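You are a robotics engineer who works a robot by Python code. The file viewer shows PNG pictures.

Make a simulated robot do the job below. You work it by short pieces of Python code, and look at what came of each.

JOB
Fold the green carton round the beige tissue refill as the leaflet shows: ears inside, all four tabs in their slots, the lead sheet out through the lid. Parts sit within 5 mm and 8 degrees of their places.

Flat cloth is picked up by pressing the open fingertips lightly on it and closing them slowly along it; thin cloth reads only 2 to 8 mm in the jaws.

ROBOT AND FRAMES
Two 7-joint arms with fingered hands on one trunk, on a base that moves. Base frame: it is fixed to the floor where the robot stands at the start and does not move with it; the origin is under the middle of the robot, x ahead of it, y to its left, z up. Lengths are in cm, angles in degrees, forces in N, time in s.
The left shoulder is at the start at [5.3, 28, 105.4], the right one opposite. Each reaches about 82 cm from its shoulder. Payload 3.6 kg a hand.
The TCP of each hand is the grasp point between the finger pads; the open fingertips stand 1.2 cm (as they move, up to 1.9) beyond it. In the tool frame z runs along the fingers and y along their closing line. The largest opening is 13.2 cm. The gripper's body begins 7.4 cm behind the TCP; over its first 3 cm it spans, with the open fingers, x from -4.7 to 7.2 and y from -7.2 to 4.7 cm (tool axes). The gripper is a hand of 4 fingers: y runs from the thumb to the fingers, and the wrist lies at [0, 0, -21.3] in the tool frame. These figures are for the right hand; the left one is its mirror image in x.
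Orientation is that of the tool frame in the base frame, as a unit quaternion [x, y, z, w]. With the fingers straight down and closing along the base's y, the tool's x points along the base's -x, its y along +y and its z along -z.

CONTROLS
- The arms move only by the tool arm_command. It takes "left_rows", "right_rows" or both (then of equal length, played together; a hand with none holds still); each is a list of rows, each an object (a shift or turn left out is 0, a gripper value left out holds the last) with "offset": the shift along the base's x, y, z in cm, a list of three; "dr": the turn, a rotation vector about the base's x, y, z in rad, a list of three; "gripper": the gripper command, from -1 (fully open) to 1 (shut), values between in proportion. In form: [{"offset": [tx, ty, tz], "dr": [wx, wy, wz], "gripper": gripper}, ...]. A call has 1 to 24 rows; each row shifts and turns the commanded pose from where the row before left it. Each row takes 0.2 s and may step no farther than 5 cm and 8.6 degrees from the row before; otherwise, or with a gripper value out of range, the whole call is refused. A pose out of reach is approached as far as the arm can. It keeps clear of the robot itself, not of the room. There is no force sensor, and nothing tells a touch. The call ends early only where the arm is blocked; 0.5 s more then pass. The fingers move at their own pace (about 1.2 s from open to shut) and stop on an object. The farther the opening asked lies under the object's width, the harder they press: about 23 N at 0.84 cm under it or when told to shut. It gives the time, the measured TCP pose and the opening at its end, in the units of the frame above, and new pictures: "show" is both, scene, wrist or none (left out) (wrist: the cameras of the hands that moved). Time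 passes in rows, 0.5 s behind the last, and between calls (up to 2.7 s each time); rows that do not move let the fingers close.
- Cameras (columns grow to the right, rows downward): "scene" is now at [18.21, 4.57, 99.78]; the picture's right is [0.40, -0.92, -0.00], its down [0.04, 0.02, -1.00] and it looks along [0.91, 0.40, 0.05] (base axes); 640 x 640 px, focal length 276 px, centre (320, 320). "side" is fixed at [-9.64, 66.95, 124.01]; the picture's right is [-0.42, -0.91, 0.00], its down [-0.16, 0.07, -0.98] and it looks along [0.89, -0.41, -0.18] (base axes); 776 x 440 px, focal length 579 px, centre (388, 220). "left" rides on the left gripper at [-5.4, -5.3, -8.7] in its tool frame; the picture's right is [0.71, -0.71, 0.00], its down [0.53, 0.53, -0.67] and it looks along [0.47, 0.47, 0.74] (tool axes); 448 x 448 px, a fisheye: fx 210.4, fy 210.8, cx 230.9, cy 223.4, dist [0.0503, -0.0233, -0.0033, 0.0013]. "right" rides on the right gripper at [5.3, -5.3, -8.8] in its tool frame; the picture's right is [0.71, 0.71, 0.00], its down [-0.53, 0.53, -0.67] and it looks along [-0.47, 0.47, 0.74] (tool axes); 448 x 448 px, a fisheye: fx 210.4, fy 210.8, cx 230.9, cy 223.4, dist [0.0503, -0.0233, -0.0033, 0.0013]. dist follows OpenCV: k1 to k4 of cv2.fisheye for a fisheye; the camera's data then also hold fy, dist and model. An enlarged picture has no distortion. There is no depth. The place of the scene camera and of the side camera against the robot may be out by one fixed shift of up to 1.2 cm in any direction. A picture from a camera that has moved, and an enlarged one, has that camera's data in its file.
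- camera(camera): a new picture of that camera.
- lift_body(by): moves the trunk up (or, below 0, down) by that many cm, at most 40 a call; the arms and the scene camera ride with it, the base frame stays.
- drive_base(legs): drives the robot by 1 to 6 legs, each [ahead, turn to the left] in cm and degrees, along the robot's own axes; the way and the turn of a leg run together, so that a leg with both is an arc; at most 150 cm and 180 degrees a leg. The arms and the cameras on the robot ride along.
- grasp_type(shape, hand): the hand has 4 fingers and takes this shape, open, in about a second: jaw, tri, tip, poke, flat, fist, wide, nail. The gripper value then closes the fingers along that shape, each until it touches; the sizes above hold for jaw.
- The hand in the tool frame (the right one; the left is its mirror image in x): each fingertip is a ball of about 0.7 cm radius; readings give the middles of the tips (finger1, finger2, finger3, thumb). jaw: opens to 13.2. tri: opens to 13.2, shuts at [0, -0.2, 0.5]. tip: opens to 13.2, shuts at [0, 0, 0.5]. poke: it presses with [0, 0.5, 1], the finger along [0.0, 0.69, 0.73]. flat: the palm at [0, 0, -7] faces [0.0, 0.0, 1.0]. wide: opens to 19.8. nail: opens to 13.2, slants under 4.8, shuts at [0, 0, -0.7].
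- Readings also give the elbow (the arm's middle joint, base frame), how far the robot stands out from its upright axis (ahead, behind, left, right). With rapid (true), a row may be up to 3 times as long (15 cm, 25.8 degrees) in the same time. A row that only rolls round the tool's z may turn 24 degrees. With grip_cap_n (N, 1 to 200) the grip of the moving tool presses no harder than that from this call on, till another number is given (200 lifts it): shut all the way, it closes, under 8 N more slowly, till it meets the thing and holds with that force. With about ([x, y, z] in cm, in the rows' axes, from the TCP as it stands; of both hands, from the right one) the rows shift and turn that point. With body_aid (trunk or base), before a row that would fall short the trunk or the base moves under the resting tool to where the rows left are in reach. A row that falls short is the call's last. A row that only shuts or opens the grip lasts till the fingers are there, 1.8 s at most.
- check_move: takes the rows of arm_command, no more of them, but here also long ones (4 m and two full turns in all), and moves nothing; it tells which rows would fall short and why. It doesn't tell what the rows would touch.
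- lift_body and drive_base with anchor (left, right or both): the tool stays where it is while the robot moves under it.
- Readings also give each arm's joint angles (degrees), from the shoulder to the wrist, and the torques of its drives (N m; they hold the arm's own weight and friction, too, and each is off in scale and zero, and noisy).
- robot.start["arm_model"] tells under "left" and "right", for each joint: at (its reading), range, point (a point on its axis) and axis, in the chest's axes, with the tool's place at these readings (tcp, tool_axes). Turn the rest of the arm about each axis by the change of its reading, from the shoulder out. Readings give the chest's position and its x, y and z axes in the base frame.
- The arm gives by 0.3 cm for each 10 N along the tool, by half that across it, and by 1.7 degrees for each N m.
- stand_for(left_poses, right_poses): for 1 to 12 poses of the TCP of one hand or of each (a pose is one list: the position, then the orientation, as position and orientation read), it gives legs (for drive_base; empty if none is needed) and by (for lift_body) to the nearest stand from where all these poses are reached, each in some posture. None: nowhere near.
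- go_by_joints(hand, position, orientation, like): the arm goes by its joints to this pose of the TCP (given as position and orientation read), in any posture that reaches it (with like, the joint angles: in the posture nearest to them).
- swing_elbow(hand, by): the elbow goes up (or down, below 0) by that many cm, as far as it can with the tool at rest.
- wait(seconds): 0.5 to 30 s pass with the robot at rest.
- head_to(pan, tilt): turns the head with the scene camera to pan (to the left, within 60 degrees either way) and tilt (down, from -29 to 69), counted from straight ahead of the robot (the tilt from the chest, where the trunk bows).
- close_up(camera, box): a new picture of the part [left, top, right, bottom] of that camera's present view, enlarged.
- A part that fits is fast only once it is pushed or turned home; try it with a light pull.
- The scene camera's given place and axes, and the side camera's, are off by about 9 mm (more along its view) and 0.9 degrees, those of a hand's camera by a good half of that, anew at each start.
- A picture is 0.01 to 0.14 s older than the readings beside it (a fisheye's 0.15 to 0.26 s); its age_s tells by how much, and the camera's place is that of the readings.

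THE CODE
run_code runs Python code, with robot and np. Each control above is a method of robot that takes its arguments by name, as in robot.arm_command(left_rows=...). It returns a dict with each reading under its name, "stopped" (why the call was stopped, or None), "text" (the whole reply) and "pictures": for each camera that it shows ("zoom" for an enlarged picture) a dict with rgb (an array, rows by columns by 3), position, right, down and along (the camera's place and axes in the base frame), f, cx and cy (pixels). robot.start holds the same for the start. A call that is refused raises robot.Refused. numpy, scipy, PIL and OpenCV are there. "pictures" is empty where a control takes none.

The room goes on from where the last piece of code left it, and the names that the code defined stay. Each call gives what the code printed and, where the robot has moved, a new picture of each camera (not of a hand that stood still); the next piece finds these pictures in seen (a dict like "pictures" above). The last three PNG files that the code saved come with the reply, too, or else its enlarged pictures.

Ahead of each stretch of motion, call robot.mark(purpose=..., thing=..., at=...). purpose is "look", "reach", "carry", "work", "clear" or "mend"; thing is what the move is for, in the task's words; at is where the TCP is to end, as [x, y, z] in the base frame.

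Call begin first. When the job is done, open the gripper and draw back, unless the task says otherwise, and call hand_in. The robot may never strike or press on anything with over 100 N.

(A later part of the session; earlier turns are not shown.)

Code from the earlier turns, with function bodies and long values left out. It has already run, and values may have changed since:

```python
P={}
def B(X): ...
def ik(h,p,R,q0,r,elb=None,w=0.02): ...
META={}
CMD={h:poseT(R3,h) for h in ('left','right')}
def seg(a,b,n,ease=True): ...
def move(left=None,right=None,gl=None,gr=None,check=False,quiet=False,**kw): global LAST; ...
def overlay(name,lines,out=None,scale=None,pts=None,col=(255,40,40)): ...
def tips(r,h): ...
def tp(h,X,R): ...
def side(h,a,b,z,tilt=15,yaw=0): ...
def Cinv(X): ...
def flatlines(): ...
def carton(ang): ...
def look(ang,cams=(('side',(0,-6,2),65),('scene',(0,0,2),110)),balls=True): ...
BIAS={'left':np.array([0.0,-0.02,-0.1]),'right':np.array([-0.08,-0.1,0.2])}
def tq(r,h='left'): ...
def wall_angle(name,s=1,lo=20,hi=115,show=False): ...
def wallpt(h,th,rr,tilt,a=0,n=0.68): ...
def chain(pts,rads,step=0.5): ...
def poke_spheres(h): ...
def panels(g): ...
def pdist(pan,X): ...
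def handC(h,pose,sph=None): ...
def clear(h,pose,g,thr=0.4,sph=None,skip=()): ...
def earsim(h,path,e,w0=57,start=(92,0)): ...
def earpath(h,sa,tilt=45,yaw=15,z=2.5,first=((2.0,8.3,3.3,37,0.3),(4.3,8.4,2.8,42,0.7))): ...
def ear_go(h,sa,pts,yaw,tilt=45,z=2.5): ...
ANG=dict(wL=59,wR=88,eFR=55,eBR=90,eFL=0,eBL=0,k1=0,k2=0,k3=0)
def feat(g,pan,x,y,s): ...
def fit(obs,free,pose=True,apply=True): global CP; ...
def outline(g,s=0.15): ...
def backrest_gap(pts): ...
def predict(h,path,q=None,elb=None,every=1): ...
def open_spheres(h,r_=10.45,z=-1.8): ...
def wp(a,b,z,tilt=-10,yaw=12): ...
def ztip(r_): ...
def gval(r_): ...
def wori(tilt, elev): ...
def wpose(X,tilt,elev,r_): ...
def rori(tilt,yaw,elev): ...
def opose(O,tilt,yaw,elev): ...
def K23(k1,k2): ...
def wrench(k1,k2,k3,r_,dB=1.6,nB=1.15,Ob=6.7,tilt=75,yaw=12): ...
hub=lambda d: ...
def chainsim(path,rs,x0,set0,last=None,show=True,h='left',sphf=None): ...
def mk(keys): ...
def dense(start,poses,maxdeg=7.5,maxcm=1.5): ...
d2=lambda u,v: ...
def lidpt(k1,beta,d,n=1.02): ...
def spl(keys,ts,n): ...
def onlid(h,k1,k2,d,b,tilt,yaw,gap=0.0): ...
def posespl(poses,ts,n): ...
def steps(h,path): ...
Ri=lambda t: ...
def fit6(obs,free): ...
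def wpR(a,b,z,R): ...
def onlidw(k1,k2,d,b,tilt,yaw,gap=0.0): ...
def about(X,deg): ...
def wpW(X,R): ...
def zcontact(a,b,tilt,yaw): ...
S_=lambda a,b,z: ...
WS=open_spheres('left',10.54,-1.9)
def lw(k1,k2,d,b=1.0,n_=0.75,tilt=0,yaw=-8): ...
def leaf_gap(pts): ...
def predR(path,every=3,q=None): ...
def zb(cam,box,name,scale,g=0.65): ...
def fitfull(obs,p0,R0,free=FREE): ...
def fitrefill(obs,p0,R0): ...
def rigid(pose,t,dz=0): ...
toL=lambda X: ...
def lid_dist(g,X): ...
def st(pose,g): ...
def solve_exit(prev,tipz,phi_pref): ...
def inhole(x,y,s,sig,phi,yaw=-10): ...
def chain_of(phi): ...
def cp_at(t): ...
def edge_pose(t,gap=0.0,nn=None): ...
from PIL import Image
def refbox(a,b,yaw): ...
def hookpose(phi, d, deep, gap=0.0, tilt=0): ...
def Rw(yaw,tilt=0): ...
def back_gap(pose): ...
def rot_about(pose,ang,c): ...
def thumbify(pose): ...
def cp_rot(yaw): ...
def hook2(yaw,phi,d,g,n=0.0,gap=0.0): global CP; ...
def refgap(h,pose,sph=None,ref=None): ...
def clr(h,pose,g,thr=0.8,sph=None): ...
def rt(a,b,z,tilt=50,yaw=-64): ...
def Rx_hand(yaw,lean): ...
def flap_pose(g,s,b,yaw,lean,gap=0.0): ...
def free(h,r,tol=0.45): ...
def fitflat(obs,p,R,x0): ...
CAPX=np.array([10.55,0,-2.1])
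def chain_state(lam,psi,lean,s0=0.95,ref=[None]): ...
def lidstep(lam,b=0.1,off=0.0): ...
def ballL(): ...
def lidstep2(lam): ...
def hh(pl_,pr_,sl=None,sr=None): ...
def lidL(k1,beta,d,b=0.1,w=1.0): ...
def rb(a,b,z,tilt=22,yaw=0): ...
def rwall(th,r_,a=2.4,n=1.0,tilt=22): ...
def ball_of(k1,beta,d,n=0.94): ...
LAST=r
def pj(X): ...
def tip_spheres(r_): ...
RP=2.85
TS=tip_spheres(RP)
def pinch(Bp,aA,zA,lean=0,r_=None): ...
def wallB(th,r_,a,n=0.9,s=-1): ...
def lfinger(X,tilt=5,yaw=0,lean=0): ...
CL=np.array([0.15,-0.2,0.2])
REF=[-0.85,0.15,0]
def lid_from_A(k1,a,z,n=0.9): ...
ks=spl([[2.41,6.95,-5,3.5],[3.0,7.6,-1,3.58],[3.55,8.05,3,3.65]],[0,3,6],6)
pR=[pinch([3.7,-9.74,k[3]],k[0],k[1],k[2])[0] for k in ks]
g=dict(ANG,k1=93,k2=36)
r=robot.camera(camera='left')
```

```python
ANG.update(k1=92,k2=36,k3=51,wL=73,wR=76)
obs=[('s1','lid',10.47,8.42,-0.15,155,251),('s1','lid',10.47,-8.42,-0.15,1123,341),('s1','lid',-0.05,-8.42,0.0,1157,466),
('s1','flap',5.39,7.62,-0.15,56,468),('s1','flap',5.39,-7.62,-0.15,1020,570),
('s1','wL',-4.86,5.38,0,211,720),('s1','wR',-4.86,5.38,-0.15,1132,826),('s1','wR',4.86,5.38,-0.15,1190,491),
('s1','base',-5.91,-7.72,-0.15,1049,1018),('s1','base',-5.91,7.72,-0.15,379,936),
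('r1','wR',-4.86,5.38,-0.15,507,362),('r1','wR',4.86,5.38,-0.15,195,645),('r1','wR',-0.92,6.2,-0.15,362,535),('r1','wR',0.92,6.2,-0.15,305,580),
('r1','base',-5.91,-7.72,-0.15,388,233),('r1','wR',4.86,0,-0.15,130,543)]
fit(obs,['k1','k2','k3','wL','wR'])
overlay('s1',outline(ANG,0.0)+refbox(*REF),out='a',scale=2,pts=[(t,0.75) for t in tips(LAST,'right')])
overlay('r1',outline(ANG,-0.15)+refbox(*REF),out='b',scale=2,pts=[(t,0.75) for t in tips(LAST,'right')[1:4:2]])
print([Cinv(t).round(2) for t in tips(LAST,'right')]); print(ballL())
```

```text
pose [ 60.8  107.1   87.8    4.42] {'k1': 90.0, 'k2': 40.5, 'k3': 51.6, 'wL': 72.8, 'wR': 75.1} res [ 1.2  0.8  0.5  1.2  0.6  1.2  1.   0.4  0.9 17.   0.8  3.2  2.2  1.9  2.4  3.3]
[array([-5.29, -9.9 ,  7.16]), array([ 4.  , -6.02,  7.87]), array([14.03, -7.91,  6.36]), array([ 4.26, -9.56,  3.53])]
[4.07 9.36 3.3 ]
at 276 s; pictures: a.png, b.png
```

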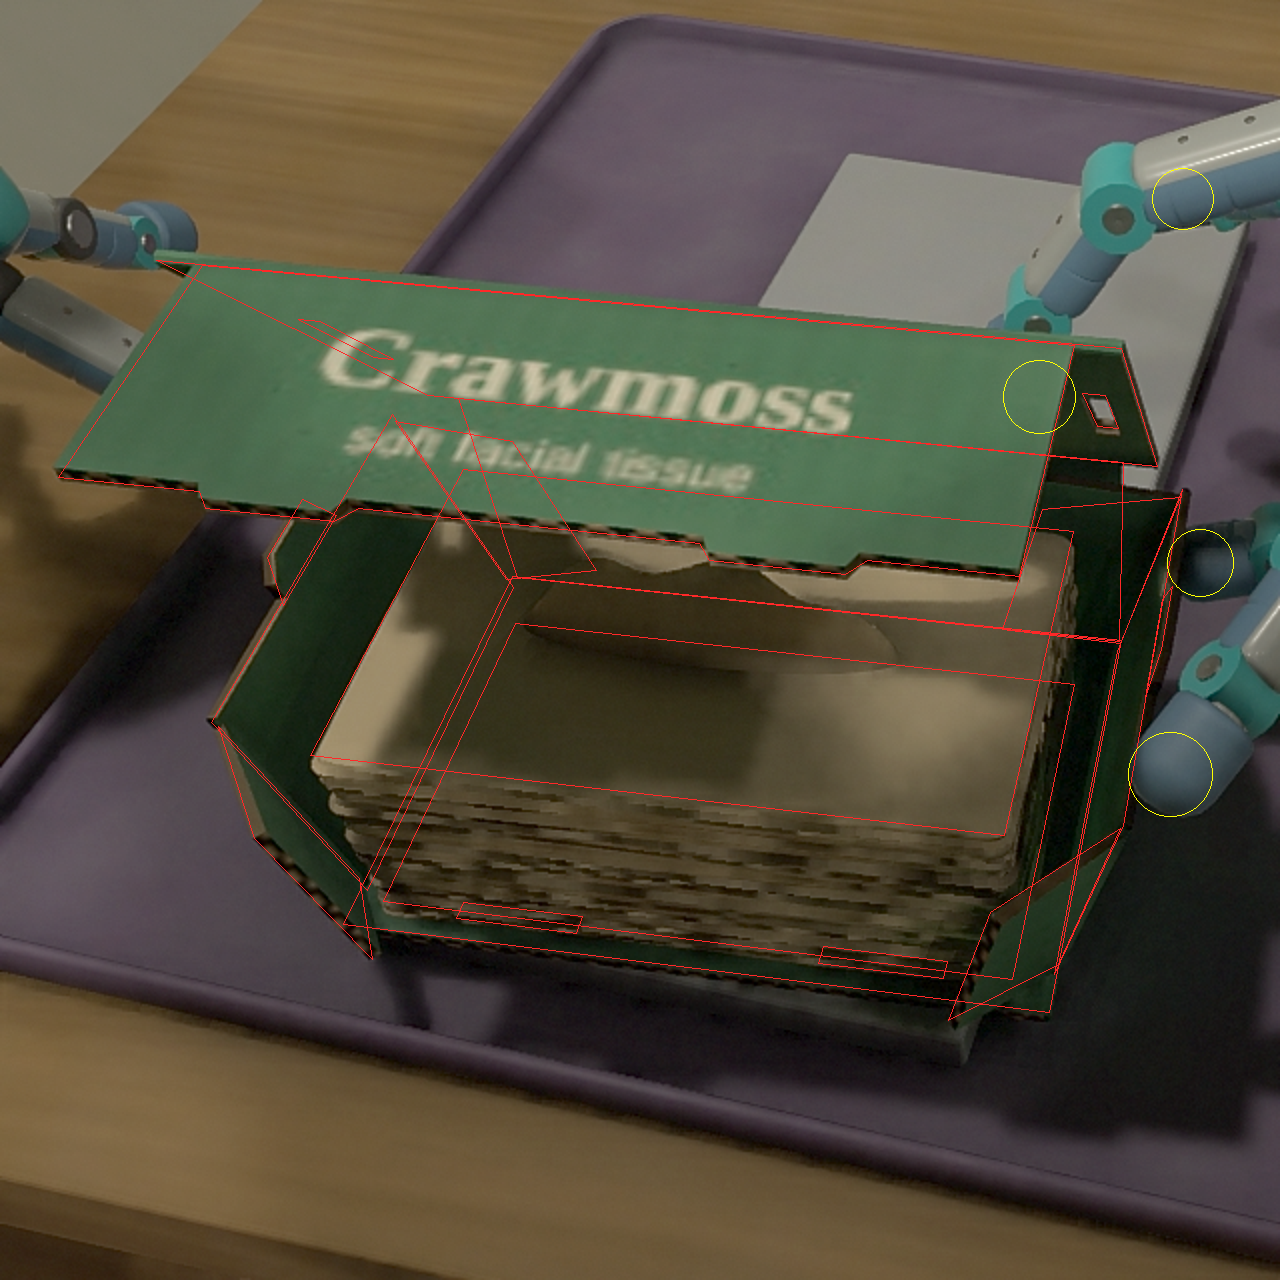

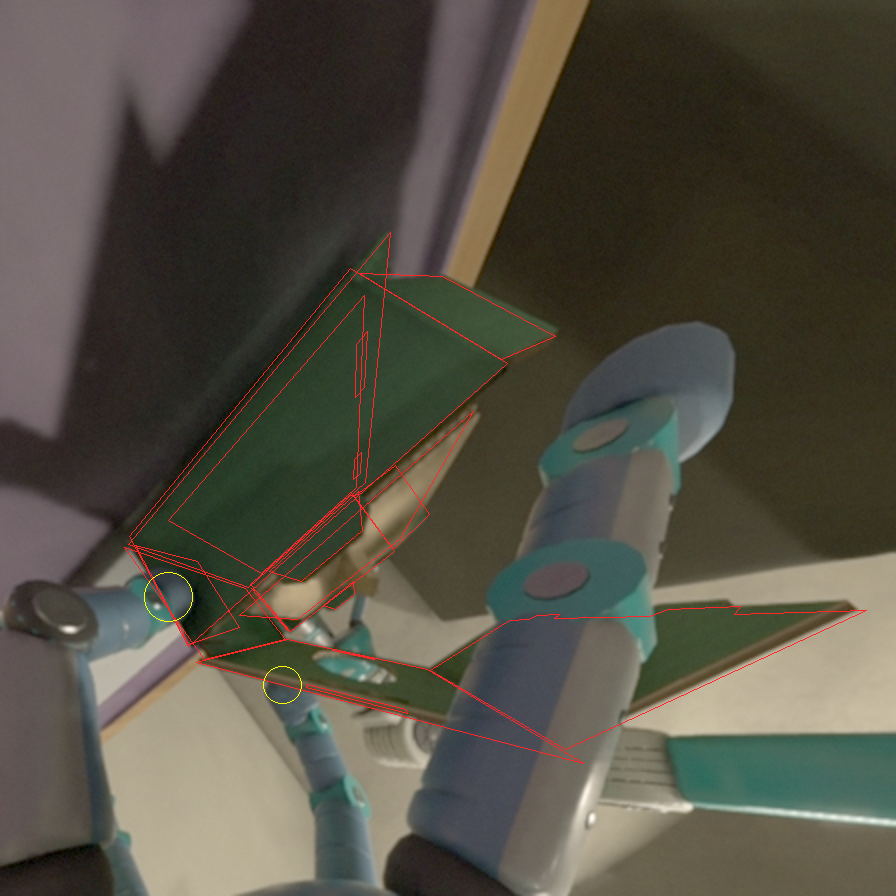

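```python
print(lid_from_A(90,4.0,7.87), RP, CL, CAPX)
cur=CMD['right']; print('cmd A,B', [Cinv(cur[0]+BIAS['right']+cur[1]@np.array(t)).round(2) for t in ([0,RP,0.5],[0,-RP,0.5])])
cl=CMD['left']; print('cmd L',Cinv(cl[0]+BIAS['left']+cl[1]@CAPX).round(2))
for th,aA,zA,ln in [(75,4.0,7.9,3),(90,3.95,7.9,3),(90,3.3,7.6,0),(90,2.7,7.15,-3),(90,2.4,6.75,-5),(90,2.3,6.25,-5)]:
    Bp=wallB(th,4.0,4.15,n=0.9); pr,A=pinch(Bp,aA,zA,ln)
    be,d=lid_from_A(91,aA,zA); g=dict(ANG); g.update(wL=th,wR=th,k1=91,k2=180-91-be,eBL=90,eBR=90)
    pl=lfinger(wallB(th,3.9,4.1,n=0.7,s=1)+CL*0.5)
    print(th,'A',A.round(2),'beta',round(be,1),'d',round(d,2),clr('right',pr,g,0.8,TS),clr('left',pl,g,0.8,WS),'x+',Cinv(pr[0]+pr[1]@[9.65,0,-1]).round(1))
    q,e,ea,pts=ik('right',pr[0],pr[1],np.array(LAST['right_joint angles']),LAST); print('   ',q.round(0),round(e,2),'leaf',round(leaf_gap(pts),1))
```

```text
(np.float64(45.266974297293835), np.float64(2.6134460009726626)) 2.85 [ 0.15 -0.2   0.2 ] [10.55  0.   -2.1 ]
cmd A,B [array([ 3.98, -5.84,  8.05]), array([ 4.23, -9.46,  3.65])]
cmd L [3.99 9.43 3.51]
75 A [ 4.   -5.91  7.9 ] beta 47.3 d 2.6 {'th-wR': 0.05, 'th-eBR': 0.31, 'f2-lid': 0.0} {'fx+-wL': -0.47, 'fx+-eBL': -0.14} x+ [-5.5 -9.5  6.8]
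    [  71.   13. -105.   51.  -15.   36.   82.] 0.0 leaf 10.2
90 A [ 3.95 -4.5   7.9 ] beta 46.5 d 2.62 {'th-wR': 0.04, 'th-eBR': 0.3, 'th-back': 0.46, 'f2-lid': -0.0} {'fx+-wL': -0.45, 'fx+-eBL': -0.12, 'fx+-back': 0.12, 'fx+-lid': 0.43} x+ [-5.5 -8.3  7.1]
    [  76.   10. -110.   51.  -16.   34.   89.] 0.0 leaf 12.7
90 A [ 3.3  -4.31  7.6 ] beta 32.6 d 2.72 {'th-wR': 0.04, 'th-eBR': 0.29, 'th-back': 0.45, 'f2-lid': 0.01} {'fx+-wL': -0.45, 'fx+-eBL': -0.12, 'fx+-back': 0.12, 'fx+-lid': 0.39} x+ [-5.6 -9.2  6.7]
    [  78.    8. -112.   48.  -19.   38.   88.] 0.0 leaf 14.2
90 A [ 2.7  -4.1   7.15] beta 18.8 d 2.85 {'th-wR': 0.04, 'th-eBR': 0.29, 'th-back': 0.44, 'f2-lid': 0.01, 'th-lid': 0.72} {'fx+-wL': -0.45, 'fx+-eBL': -0.12, 'fx+-back': 0.12, 'fx+-lid': 0.29} x+ [-5.7 -9.8  6.1]
    [  81.    5. -116.   48.  -22.   38.   89.] 0.0 leaf 16.1
90 A [ 2.4  -3.94  6.75] beta 9.6 d 2.89 {'th-wR': 0.05, 'th-eBR': 0.29, 'th-back': 0.44, 'f2-lid': 0.01, 'th-lid': 0.62} {'fx+-wL': -0.45, 'fx+-eBL': -0.12, 'fx+-back': 0.12, 'fx+-lid': 0.21} x+ [-5.8 -9.9  5.7]
    [  84.    4. -120.   50.  -23.   35.   92.] 0.0 leaf 17.8
90 A [ 2.3  -3.7   6.25] beta -0.6 d 2.79 {'th-wR': 0.05, 'th-eBR': 0.29, 'th-back': 0.44, 'fx+-lid': 0.44, 'f2-lid': 0.01, 'th-lid': 0.45} {'fx+-wL': -0.45, 'fx+-eBL': -0.12, 'fx+-back': 0.12, 'fx+-lid': 0.09} x+ [-5.8 -9.7  5.5]
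    [  88.    1. -125.   51.  -24.   34.   98.] 0.0 leaf 20.0
at 276 s; pictures: none, as the robot has not moved
```

```python
robot.mark(purpose='work',thing='both side walls of the carton (fold upright)',at=list(B(pinch([4.15,-8.5,3.9],3.95,8.05,3)[0][0])))
n=8
B0=np.array([4.23,-9.46,3.65]); B1=np.array([4.15,-8.5,3.9])
pr1,A=pinch(B1,3.95,8.05,3); pl1=lfinger([4.0,8.38,3.65])
pr=seg(CMD['right'],pr1,n); pl=seg(CMD['left'],pl1,n)
r=move(pl,pr)
def st():
    t=[Cinv(x).round(2) for x in tips(LAST,'right')]; print('A',t[1],'B',t[3],'x+',t[0],'L',ballL()); print(LAST['right_fingertips'],LAST['left_fingertips'])
st()
zb('scene',[160,205,350,355],'s1',2,0.65); zb('right',[110,70,400,330],'r1',2,0.55)
```

```text
t 278.1 stopped None chest z 134.65
left [ 63.13 126.11  88.42] err [-0.3  -0.15  0.1 ] [-0.05 -0.09 -0.35] w 19.68 elbow [ 45.36 139.77 129.65] j [65.8, 54.0, -104.6, 81.5, -87.7, 42.8, 42.1]
right [ 65.45 100.57  94.1 ] err [ 0.08 -0.08  0.18] [ 0.1   0.34 -0.01] w 4.45 elbow [ 52.83  67.69 125.74] j [74.3, 11.6, -108.3, 51.1, -15.8, 35.2, 87.1]
A [ 3.96 -4.64  7.92] B [ 4.18 -8.47  3.84] x+ [-5.38 -8.42  7.43] L [3.79 8.38 3.53]
[[9.65, 0.06, -1.01], [0.04, 2.71, 0.53], [-9.51, 0.05, -0.92], [-0.01, -2.89, 0.52]] [[-10.41, -0.08, -1.82], [-0.05, 10.4, -1.77], [10.56, -0.07, -1.8], [0.01, -10.46, -1.91]]
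at 278 s; pictures: scene, right, left, side, s1.png, r1.png
```

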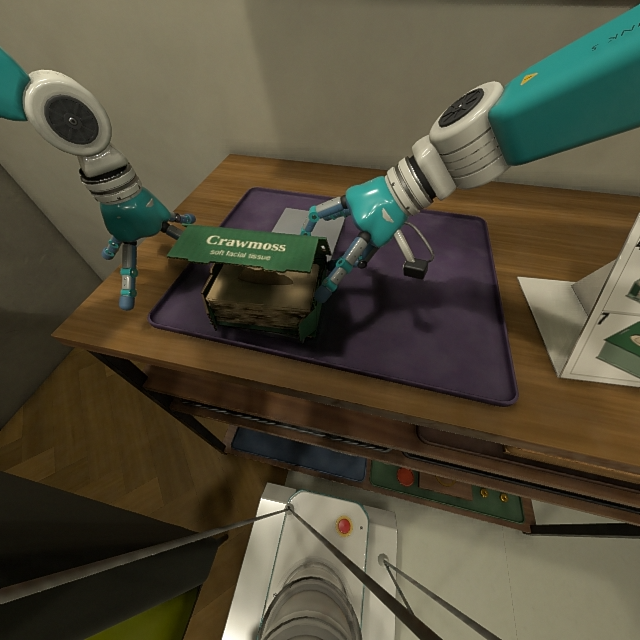

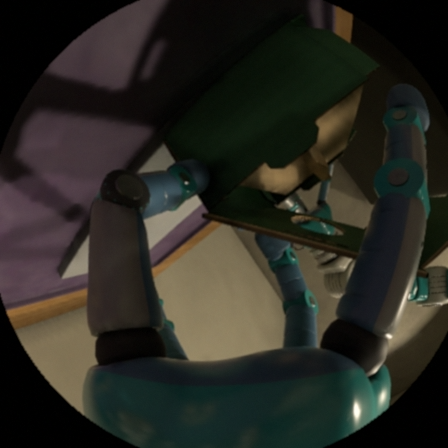

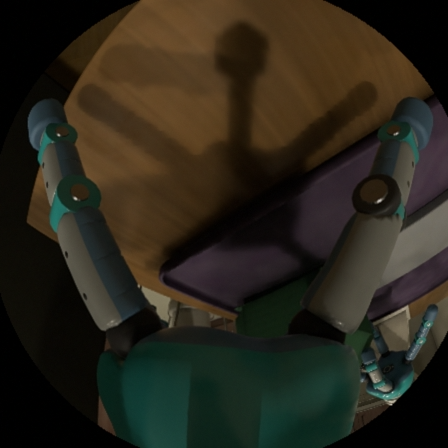

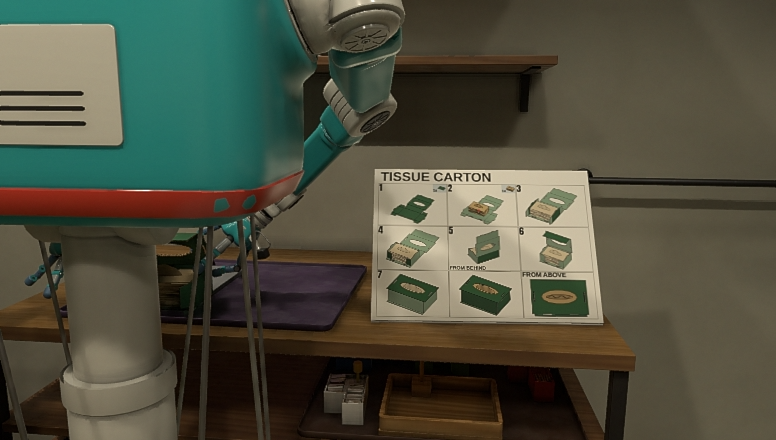

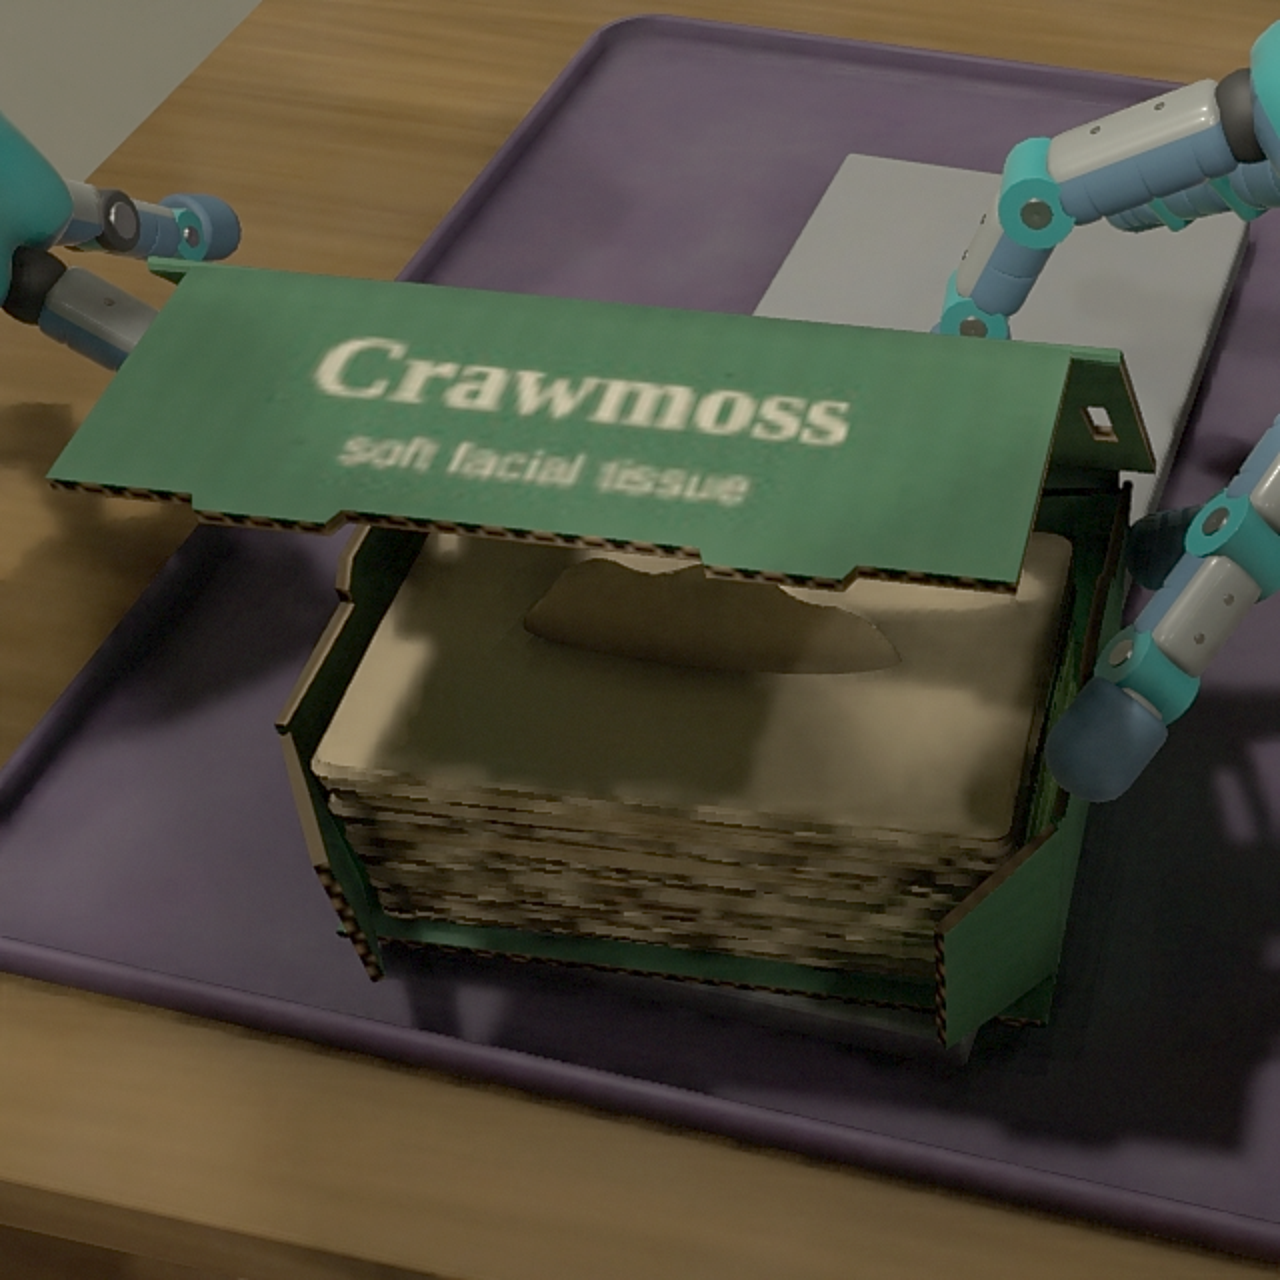

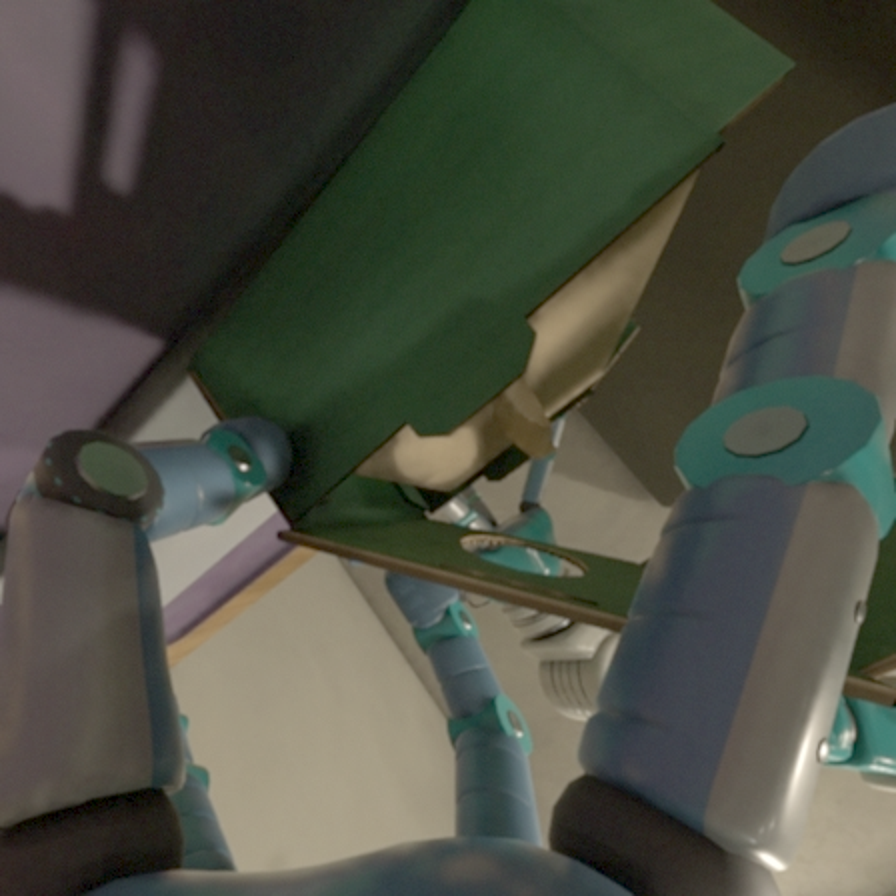

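```python
ANG.update(wL=88,wR=90)
obs=[('s1','lid',10.47,8.42,-0.15,148,257),('s1','lid',10.47,-8.42,-0.15,1119,350),('s1','lid',-0.05,-8.42,0.0,1154,471),
('s1','flap',5.39,7.62,-0.15,47,479),('s1','flap',5.39,-7.62,-0.15,1017,583),
('s1','wL',-4.86,5.38,0,281,726),('s1','wR',4.86,5.38,-0.15,1132,483),('s1','wL',-0.92,6.2,0,343,562),
('s1','base',-5.91,-7.72,-0.15,1048,1023),('s1','base',-5.91,7.72,-0.15,339,937),
('r1','wR',-4.86,5.38,-0.15,722,143),('r1','wR',4.86,5.38,-0.15,293,524),('r1','wR',-0.92,6.2,-0.15,523,375),('r1','wR',0.92,6.2,-0.15,452,433),
('r1','wR',4.86,0,-0.15,190,370),('r1','lid',-0.05,-8.42,0,279,536)]
fit(obs,['k1','k2','k3','wL','wR'])
overlay('s1',outline(ANG,0.0)+refbox(*REF),out='a',scale=2,pts=[(t,0.75) for t in tips(LAST,'right')])
overlay('r1',outline(ANG,-0.15)+refbox(*REF),out='b',scale=2,pts=[(t,0.75) for t in tips(LAST,'right')[1:4:2]])
st()
```

```text
pose [ 60.62 107.14  87.8    4.46] {'k1': 90.1, 'k2': 40.5, 'k3': 51.9, 'wL': 90.5, 'wR': 88.1} res [1.4 1.3 0.6 1.1 1.6 1.9 0.3 0.5 0.6 1.3 3.1 3.5 3.5 4.  5.8 3.8]
A [ 4.13 -4.7   7.92] B [ 4.35 -8.52  3.84] x+ [-5.21 -8.47  7.43] L [3.97 8.32 3.53]
[[9.65, 0.06, -1.01], [0.04, 2.71, 0.53], [-9.51, 0.05, -0.92], [-0.01, -2.89, 0.52]] [[-10.41, -0.08, -1.82], [-0.05, 10.4, -1.77], [10.56, -0.07, -1.8], [0.01, -10.46, -1.91]]
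at 278 s; pictures: a.png, b.png
```

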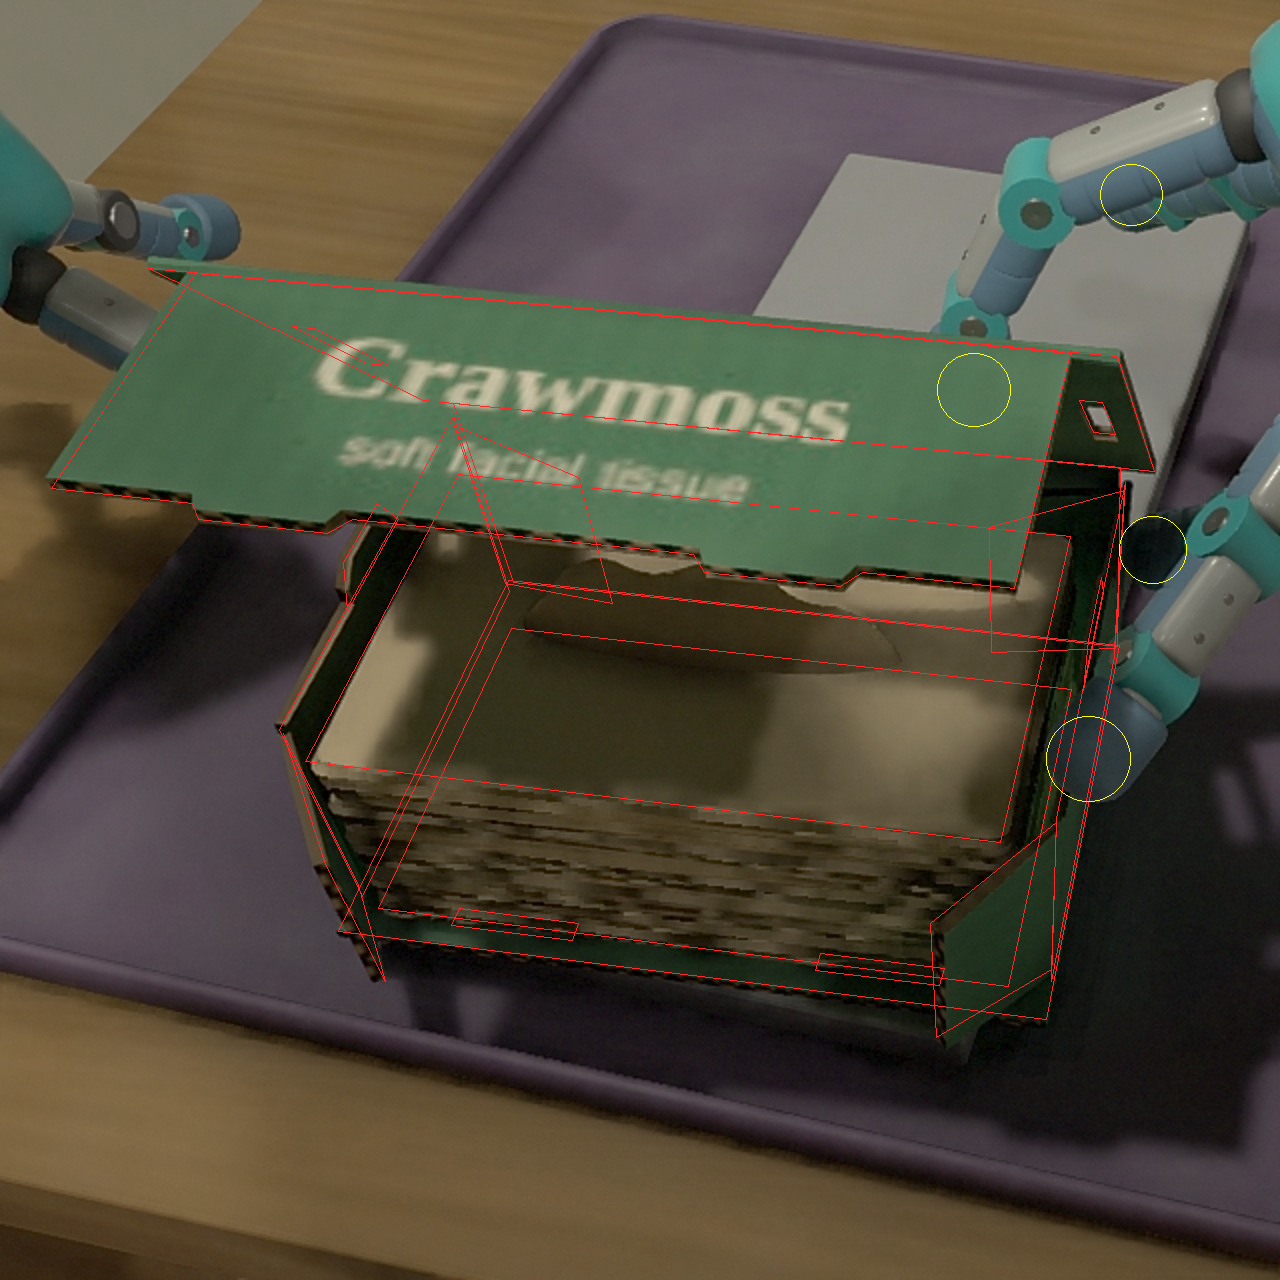

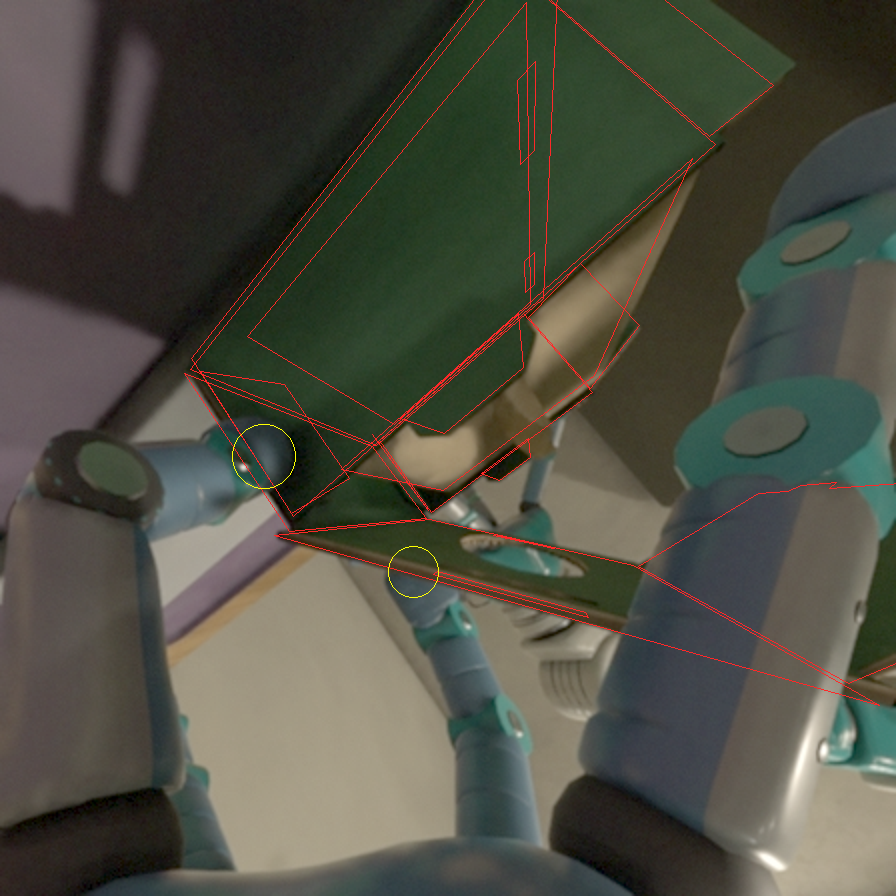

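```python
REF=[-0.7,0.12,0]
def cmdAB():
    cur=CMD['right']; return [Cinv(cur[0]+BIAS['right']+cur[1]@np.array(t)).round(2) for t in ([0,RP,0.5],[0,-RP,0.5])]
def cmdL():
    cl=CMD['left']; return Cinv(cl[0]+BIAS['left']+cl[1]@CAPX).round(2)
A0,B0=cmdAB(); print(A0,B0,cmdL())
n=12; path=[]
for i in range(1,n+1):
    t=i/n; t=0.5*t+0.5*(3*t*t-2*t**3)
    be=49.4+(18-49.4)*t; d=2.62+0.15*t
    a,z=lidpt(90.3,be,d,0.87); z+=0.13
    a0,z0=lidpt(90.3,49.4,2.62,0.87); a+=(A0[0]-a0)*(1-t); z+=(A0[2]-z0-0.13)*(1-t)
    Bp=B0+(np.array([4.1,-8.47,3.9])-B0)*t
    p_,A=pinch(Bp,a,z,3-6*t); path.append(p_)
print(A, steps('right',path))
robot.mark(purpose='work',thing='lid of the carton (fold down over the side tabs)',at=list(B(path[-1][0])))
r=move(None,path); st()
zb('scene',[160,205,350,355],'s1',2,0.65); zb('right',[110,70,400,330],'r1',2,0.55)
```

```text
[ 4.12 -4.66  8.05] [ 4.32 -8.56  3.9 ] [4.18 8.32 3.65]
[ 2.81 -4.    7.19] [0.1 1.6]
t 281.4 stopped None chest z 134.65
left [ 63.12 126.08  88.43] err [-0.31 -0.18  0.11] [-0.05 -0.09 -0.35] w 19.68 elbow [ 45.36 139.77 129.65] j [65.8, 54.1, -104.6, 81.5, -87.7, 42.8, 42.0]
right [ 64.84 100.89  93.99] err [ 0.26 -0.15  0.44] [ 0.19 -0.07 -0.42] w 3.97 elbow [ 53.16  71.09 128.63] j [82.1, 7.2, -116.6, 51.8, -21.3, 34.9, 91.3]
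A [ 3.17 -4.41  7.24] B [ 4.29 -8.43  4.22] x+ [-5.44 -9.26  6.43] L [3.95 8.29 3.54]
[[9.52, 0.06, -0.78], [-0.04, 2.42, 0.44], [-9.46, -0.06, -0.77], [-0.01, -2.73, 0.48]] [[-10.41, -0.08, -1.82], [-0.05, 10.4, -1.77], [10.56, -0.07, -1.8], [0.01, -10.46, -1.91]]
at 281 s; pictures: scene, right, side, s1.png, r1.png
```

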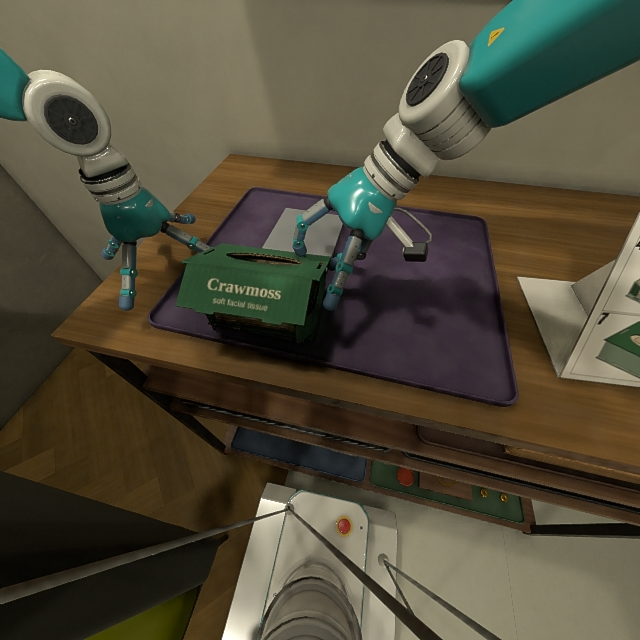

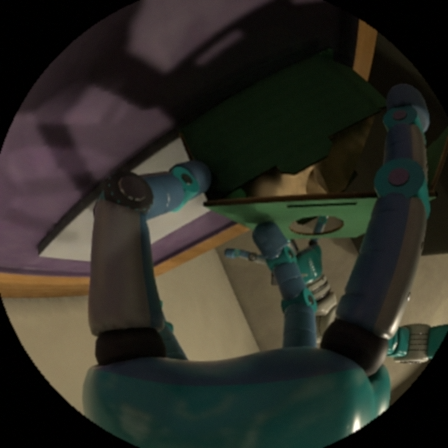

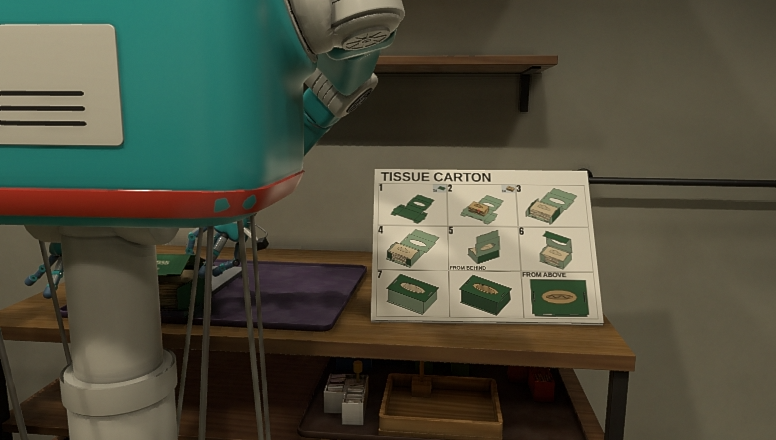

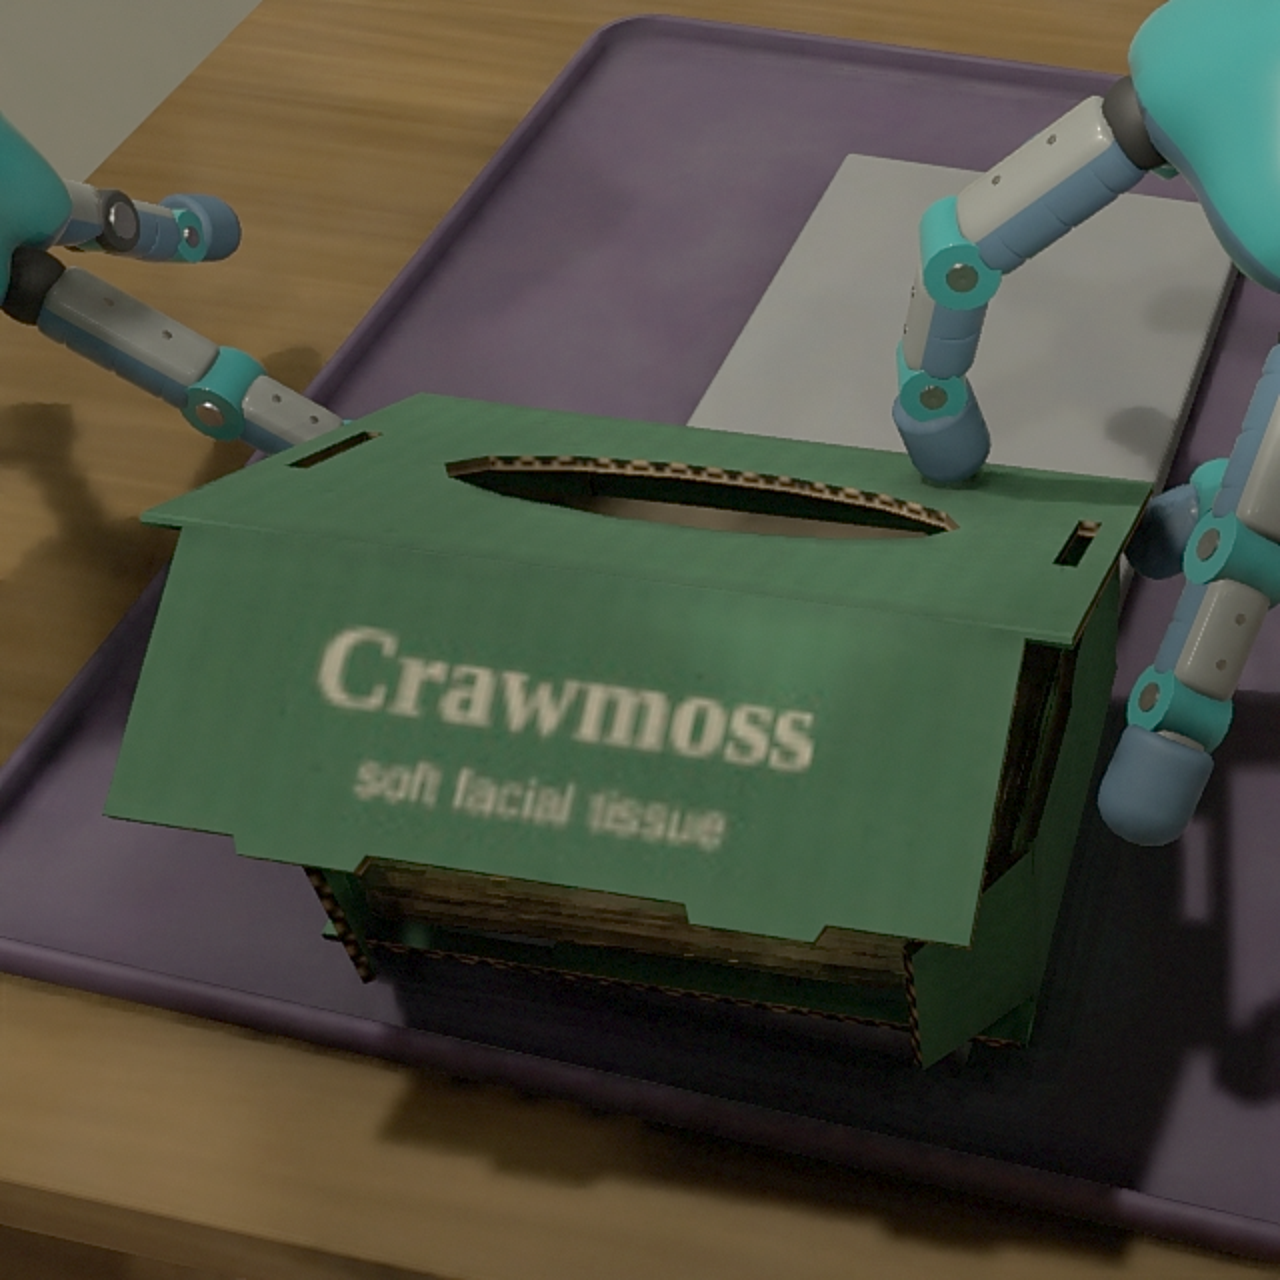

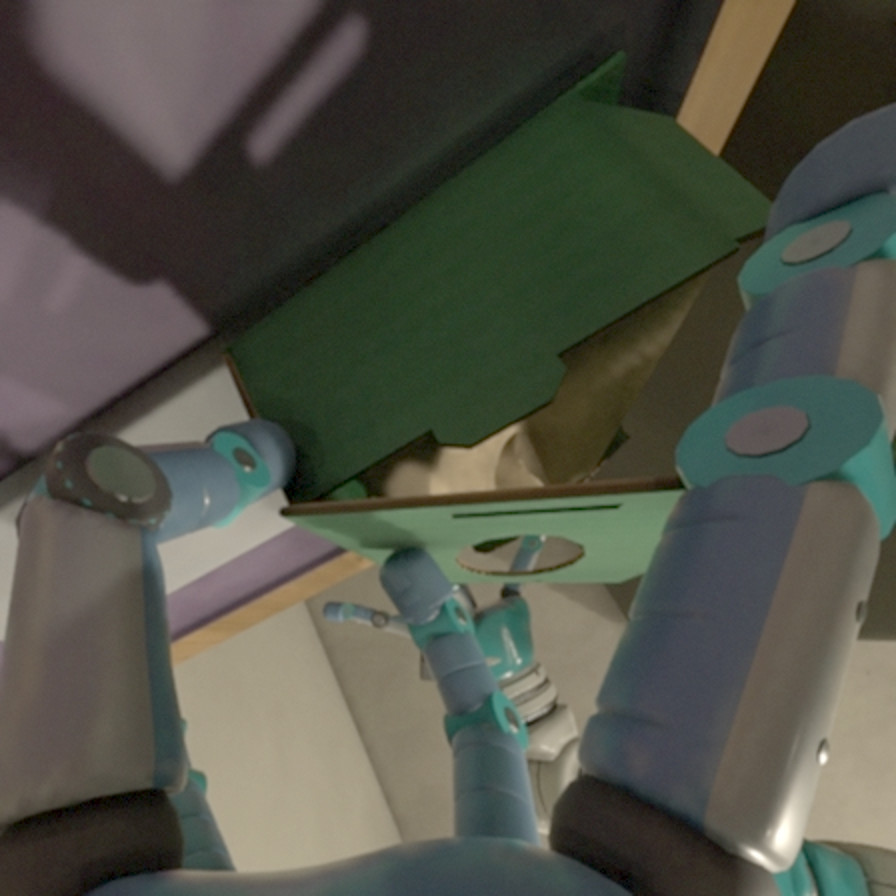

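```python
ANG.update(k2=68)
obs=[('s1','lid',10.47,8.42,-0.15,140,517),('s1','lid',10.47,-8.42,-0.15,1073,640),('s1','lid',-0.05,-8.42,-0.15,1152,485),('s1','lid',-0.05,8.42,-0.15,417,393),
('s1','flap',5.39,7.62,-0.15,104,814),('s1','flap',5.39,-7.62,-0.15,970,945),
('s1','base',-5.91,-7.72,-0.15,1029,1047),('s1','base',-5.91,7.72,-0.15,323,935),
('r1','wR',-4.86,5.38,-0.15,738,245),('r1','wR',-0.92,6.2,-0.15,553,400),('r1','wR',0.92,6.2,-0.15,472,444),('r1','wR',4.86,5.38,-0.15,293,503),
('r1','wR',4.86,0,-0.15,224,353),('r1','lid',-0.05,-8.42,0,281,512),('r1','base',-5.91,-7.72,-0.15,620,51)]
fit(obs,['k1','k2','k3','wR'])
overlay('s1',outline(ANG,-0.15)+refbox(*REF),out='a',scale=2,pts=[(t,0.75) for t in tips(LAST,'right')])
overlay('r1',outline(ANG,-0.15)+refbox(*REF),out='b',scale=2,pts=[(t,0.75) for t in tips(LAST,'right')[1:4:2]])
st(); print(cmdAB(),cmdL())
zb('left',[180,240,420,440],'l1',2,0.5)
```

```text
pose [ 60.22 107.23  87.8    2.63] {'k1': 90.1, 'k2': 64.1, 'k3': 51.3, 'wR': 89.8} res [0.7 1.9 0.9 3.2 1.9 0.5 1.3 2.2 2.  2.4 2.4 3.7 6.5 3.4 3.5]
A [ 3.71 -4.41  7.24] B [ 4.95 -8.39  4.22] x+ [-4.74 -9.54  6.43] L [4.09 8.31 3.54]
[[9.52, 0.06, -0.78], [-0.04, 2.42, 0.44], [-9.46, -0.06, -0.77], [-0.01, -2.73, 0.48]] [[-10.41, -0.08, -1.82], [-0.05, 10.4, -1.77], [10.56, -0.07, -1.8], [0.01, -10.46, -1.91]]
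[array([ 3.33, -4.01,  7.19]), array([ 4.77, -8.44,  3.9 ])] [4.31 8.35 3.65]
at 281 s; pictures: a.png, b.png, l1.png
```

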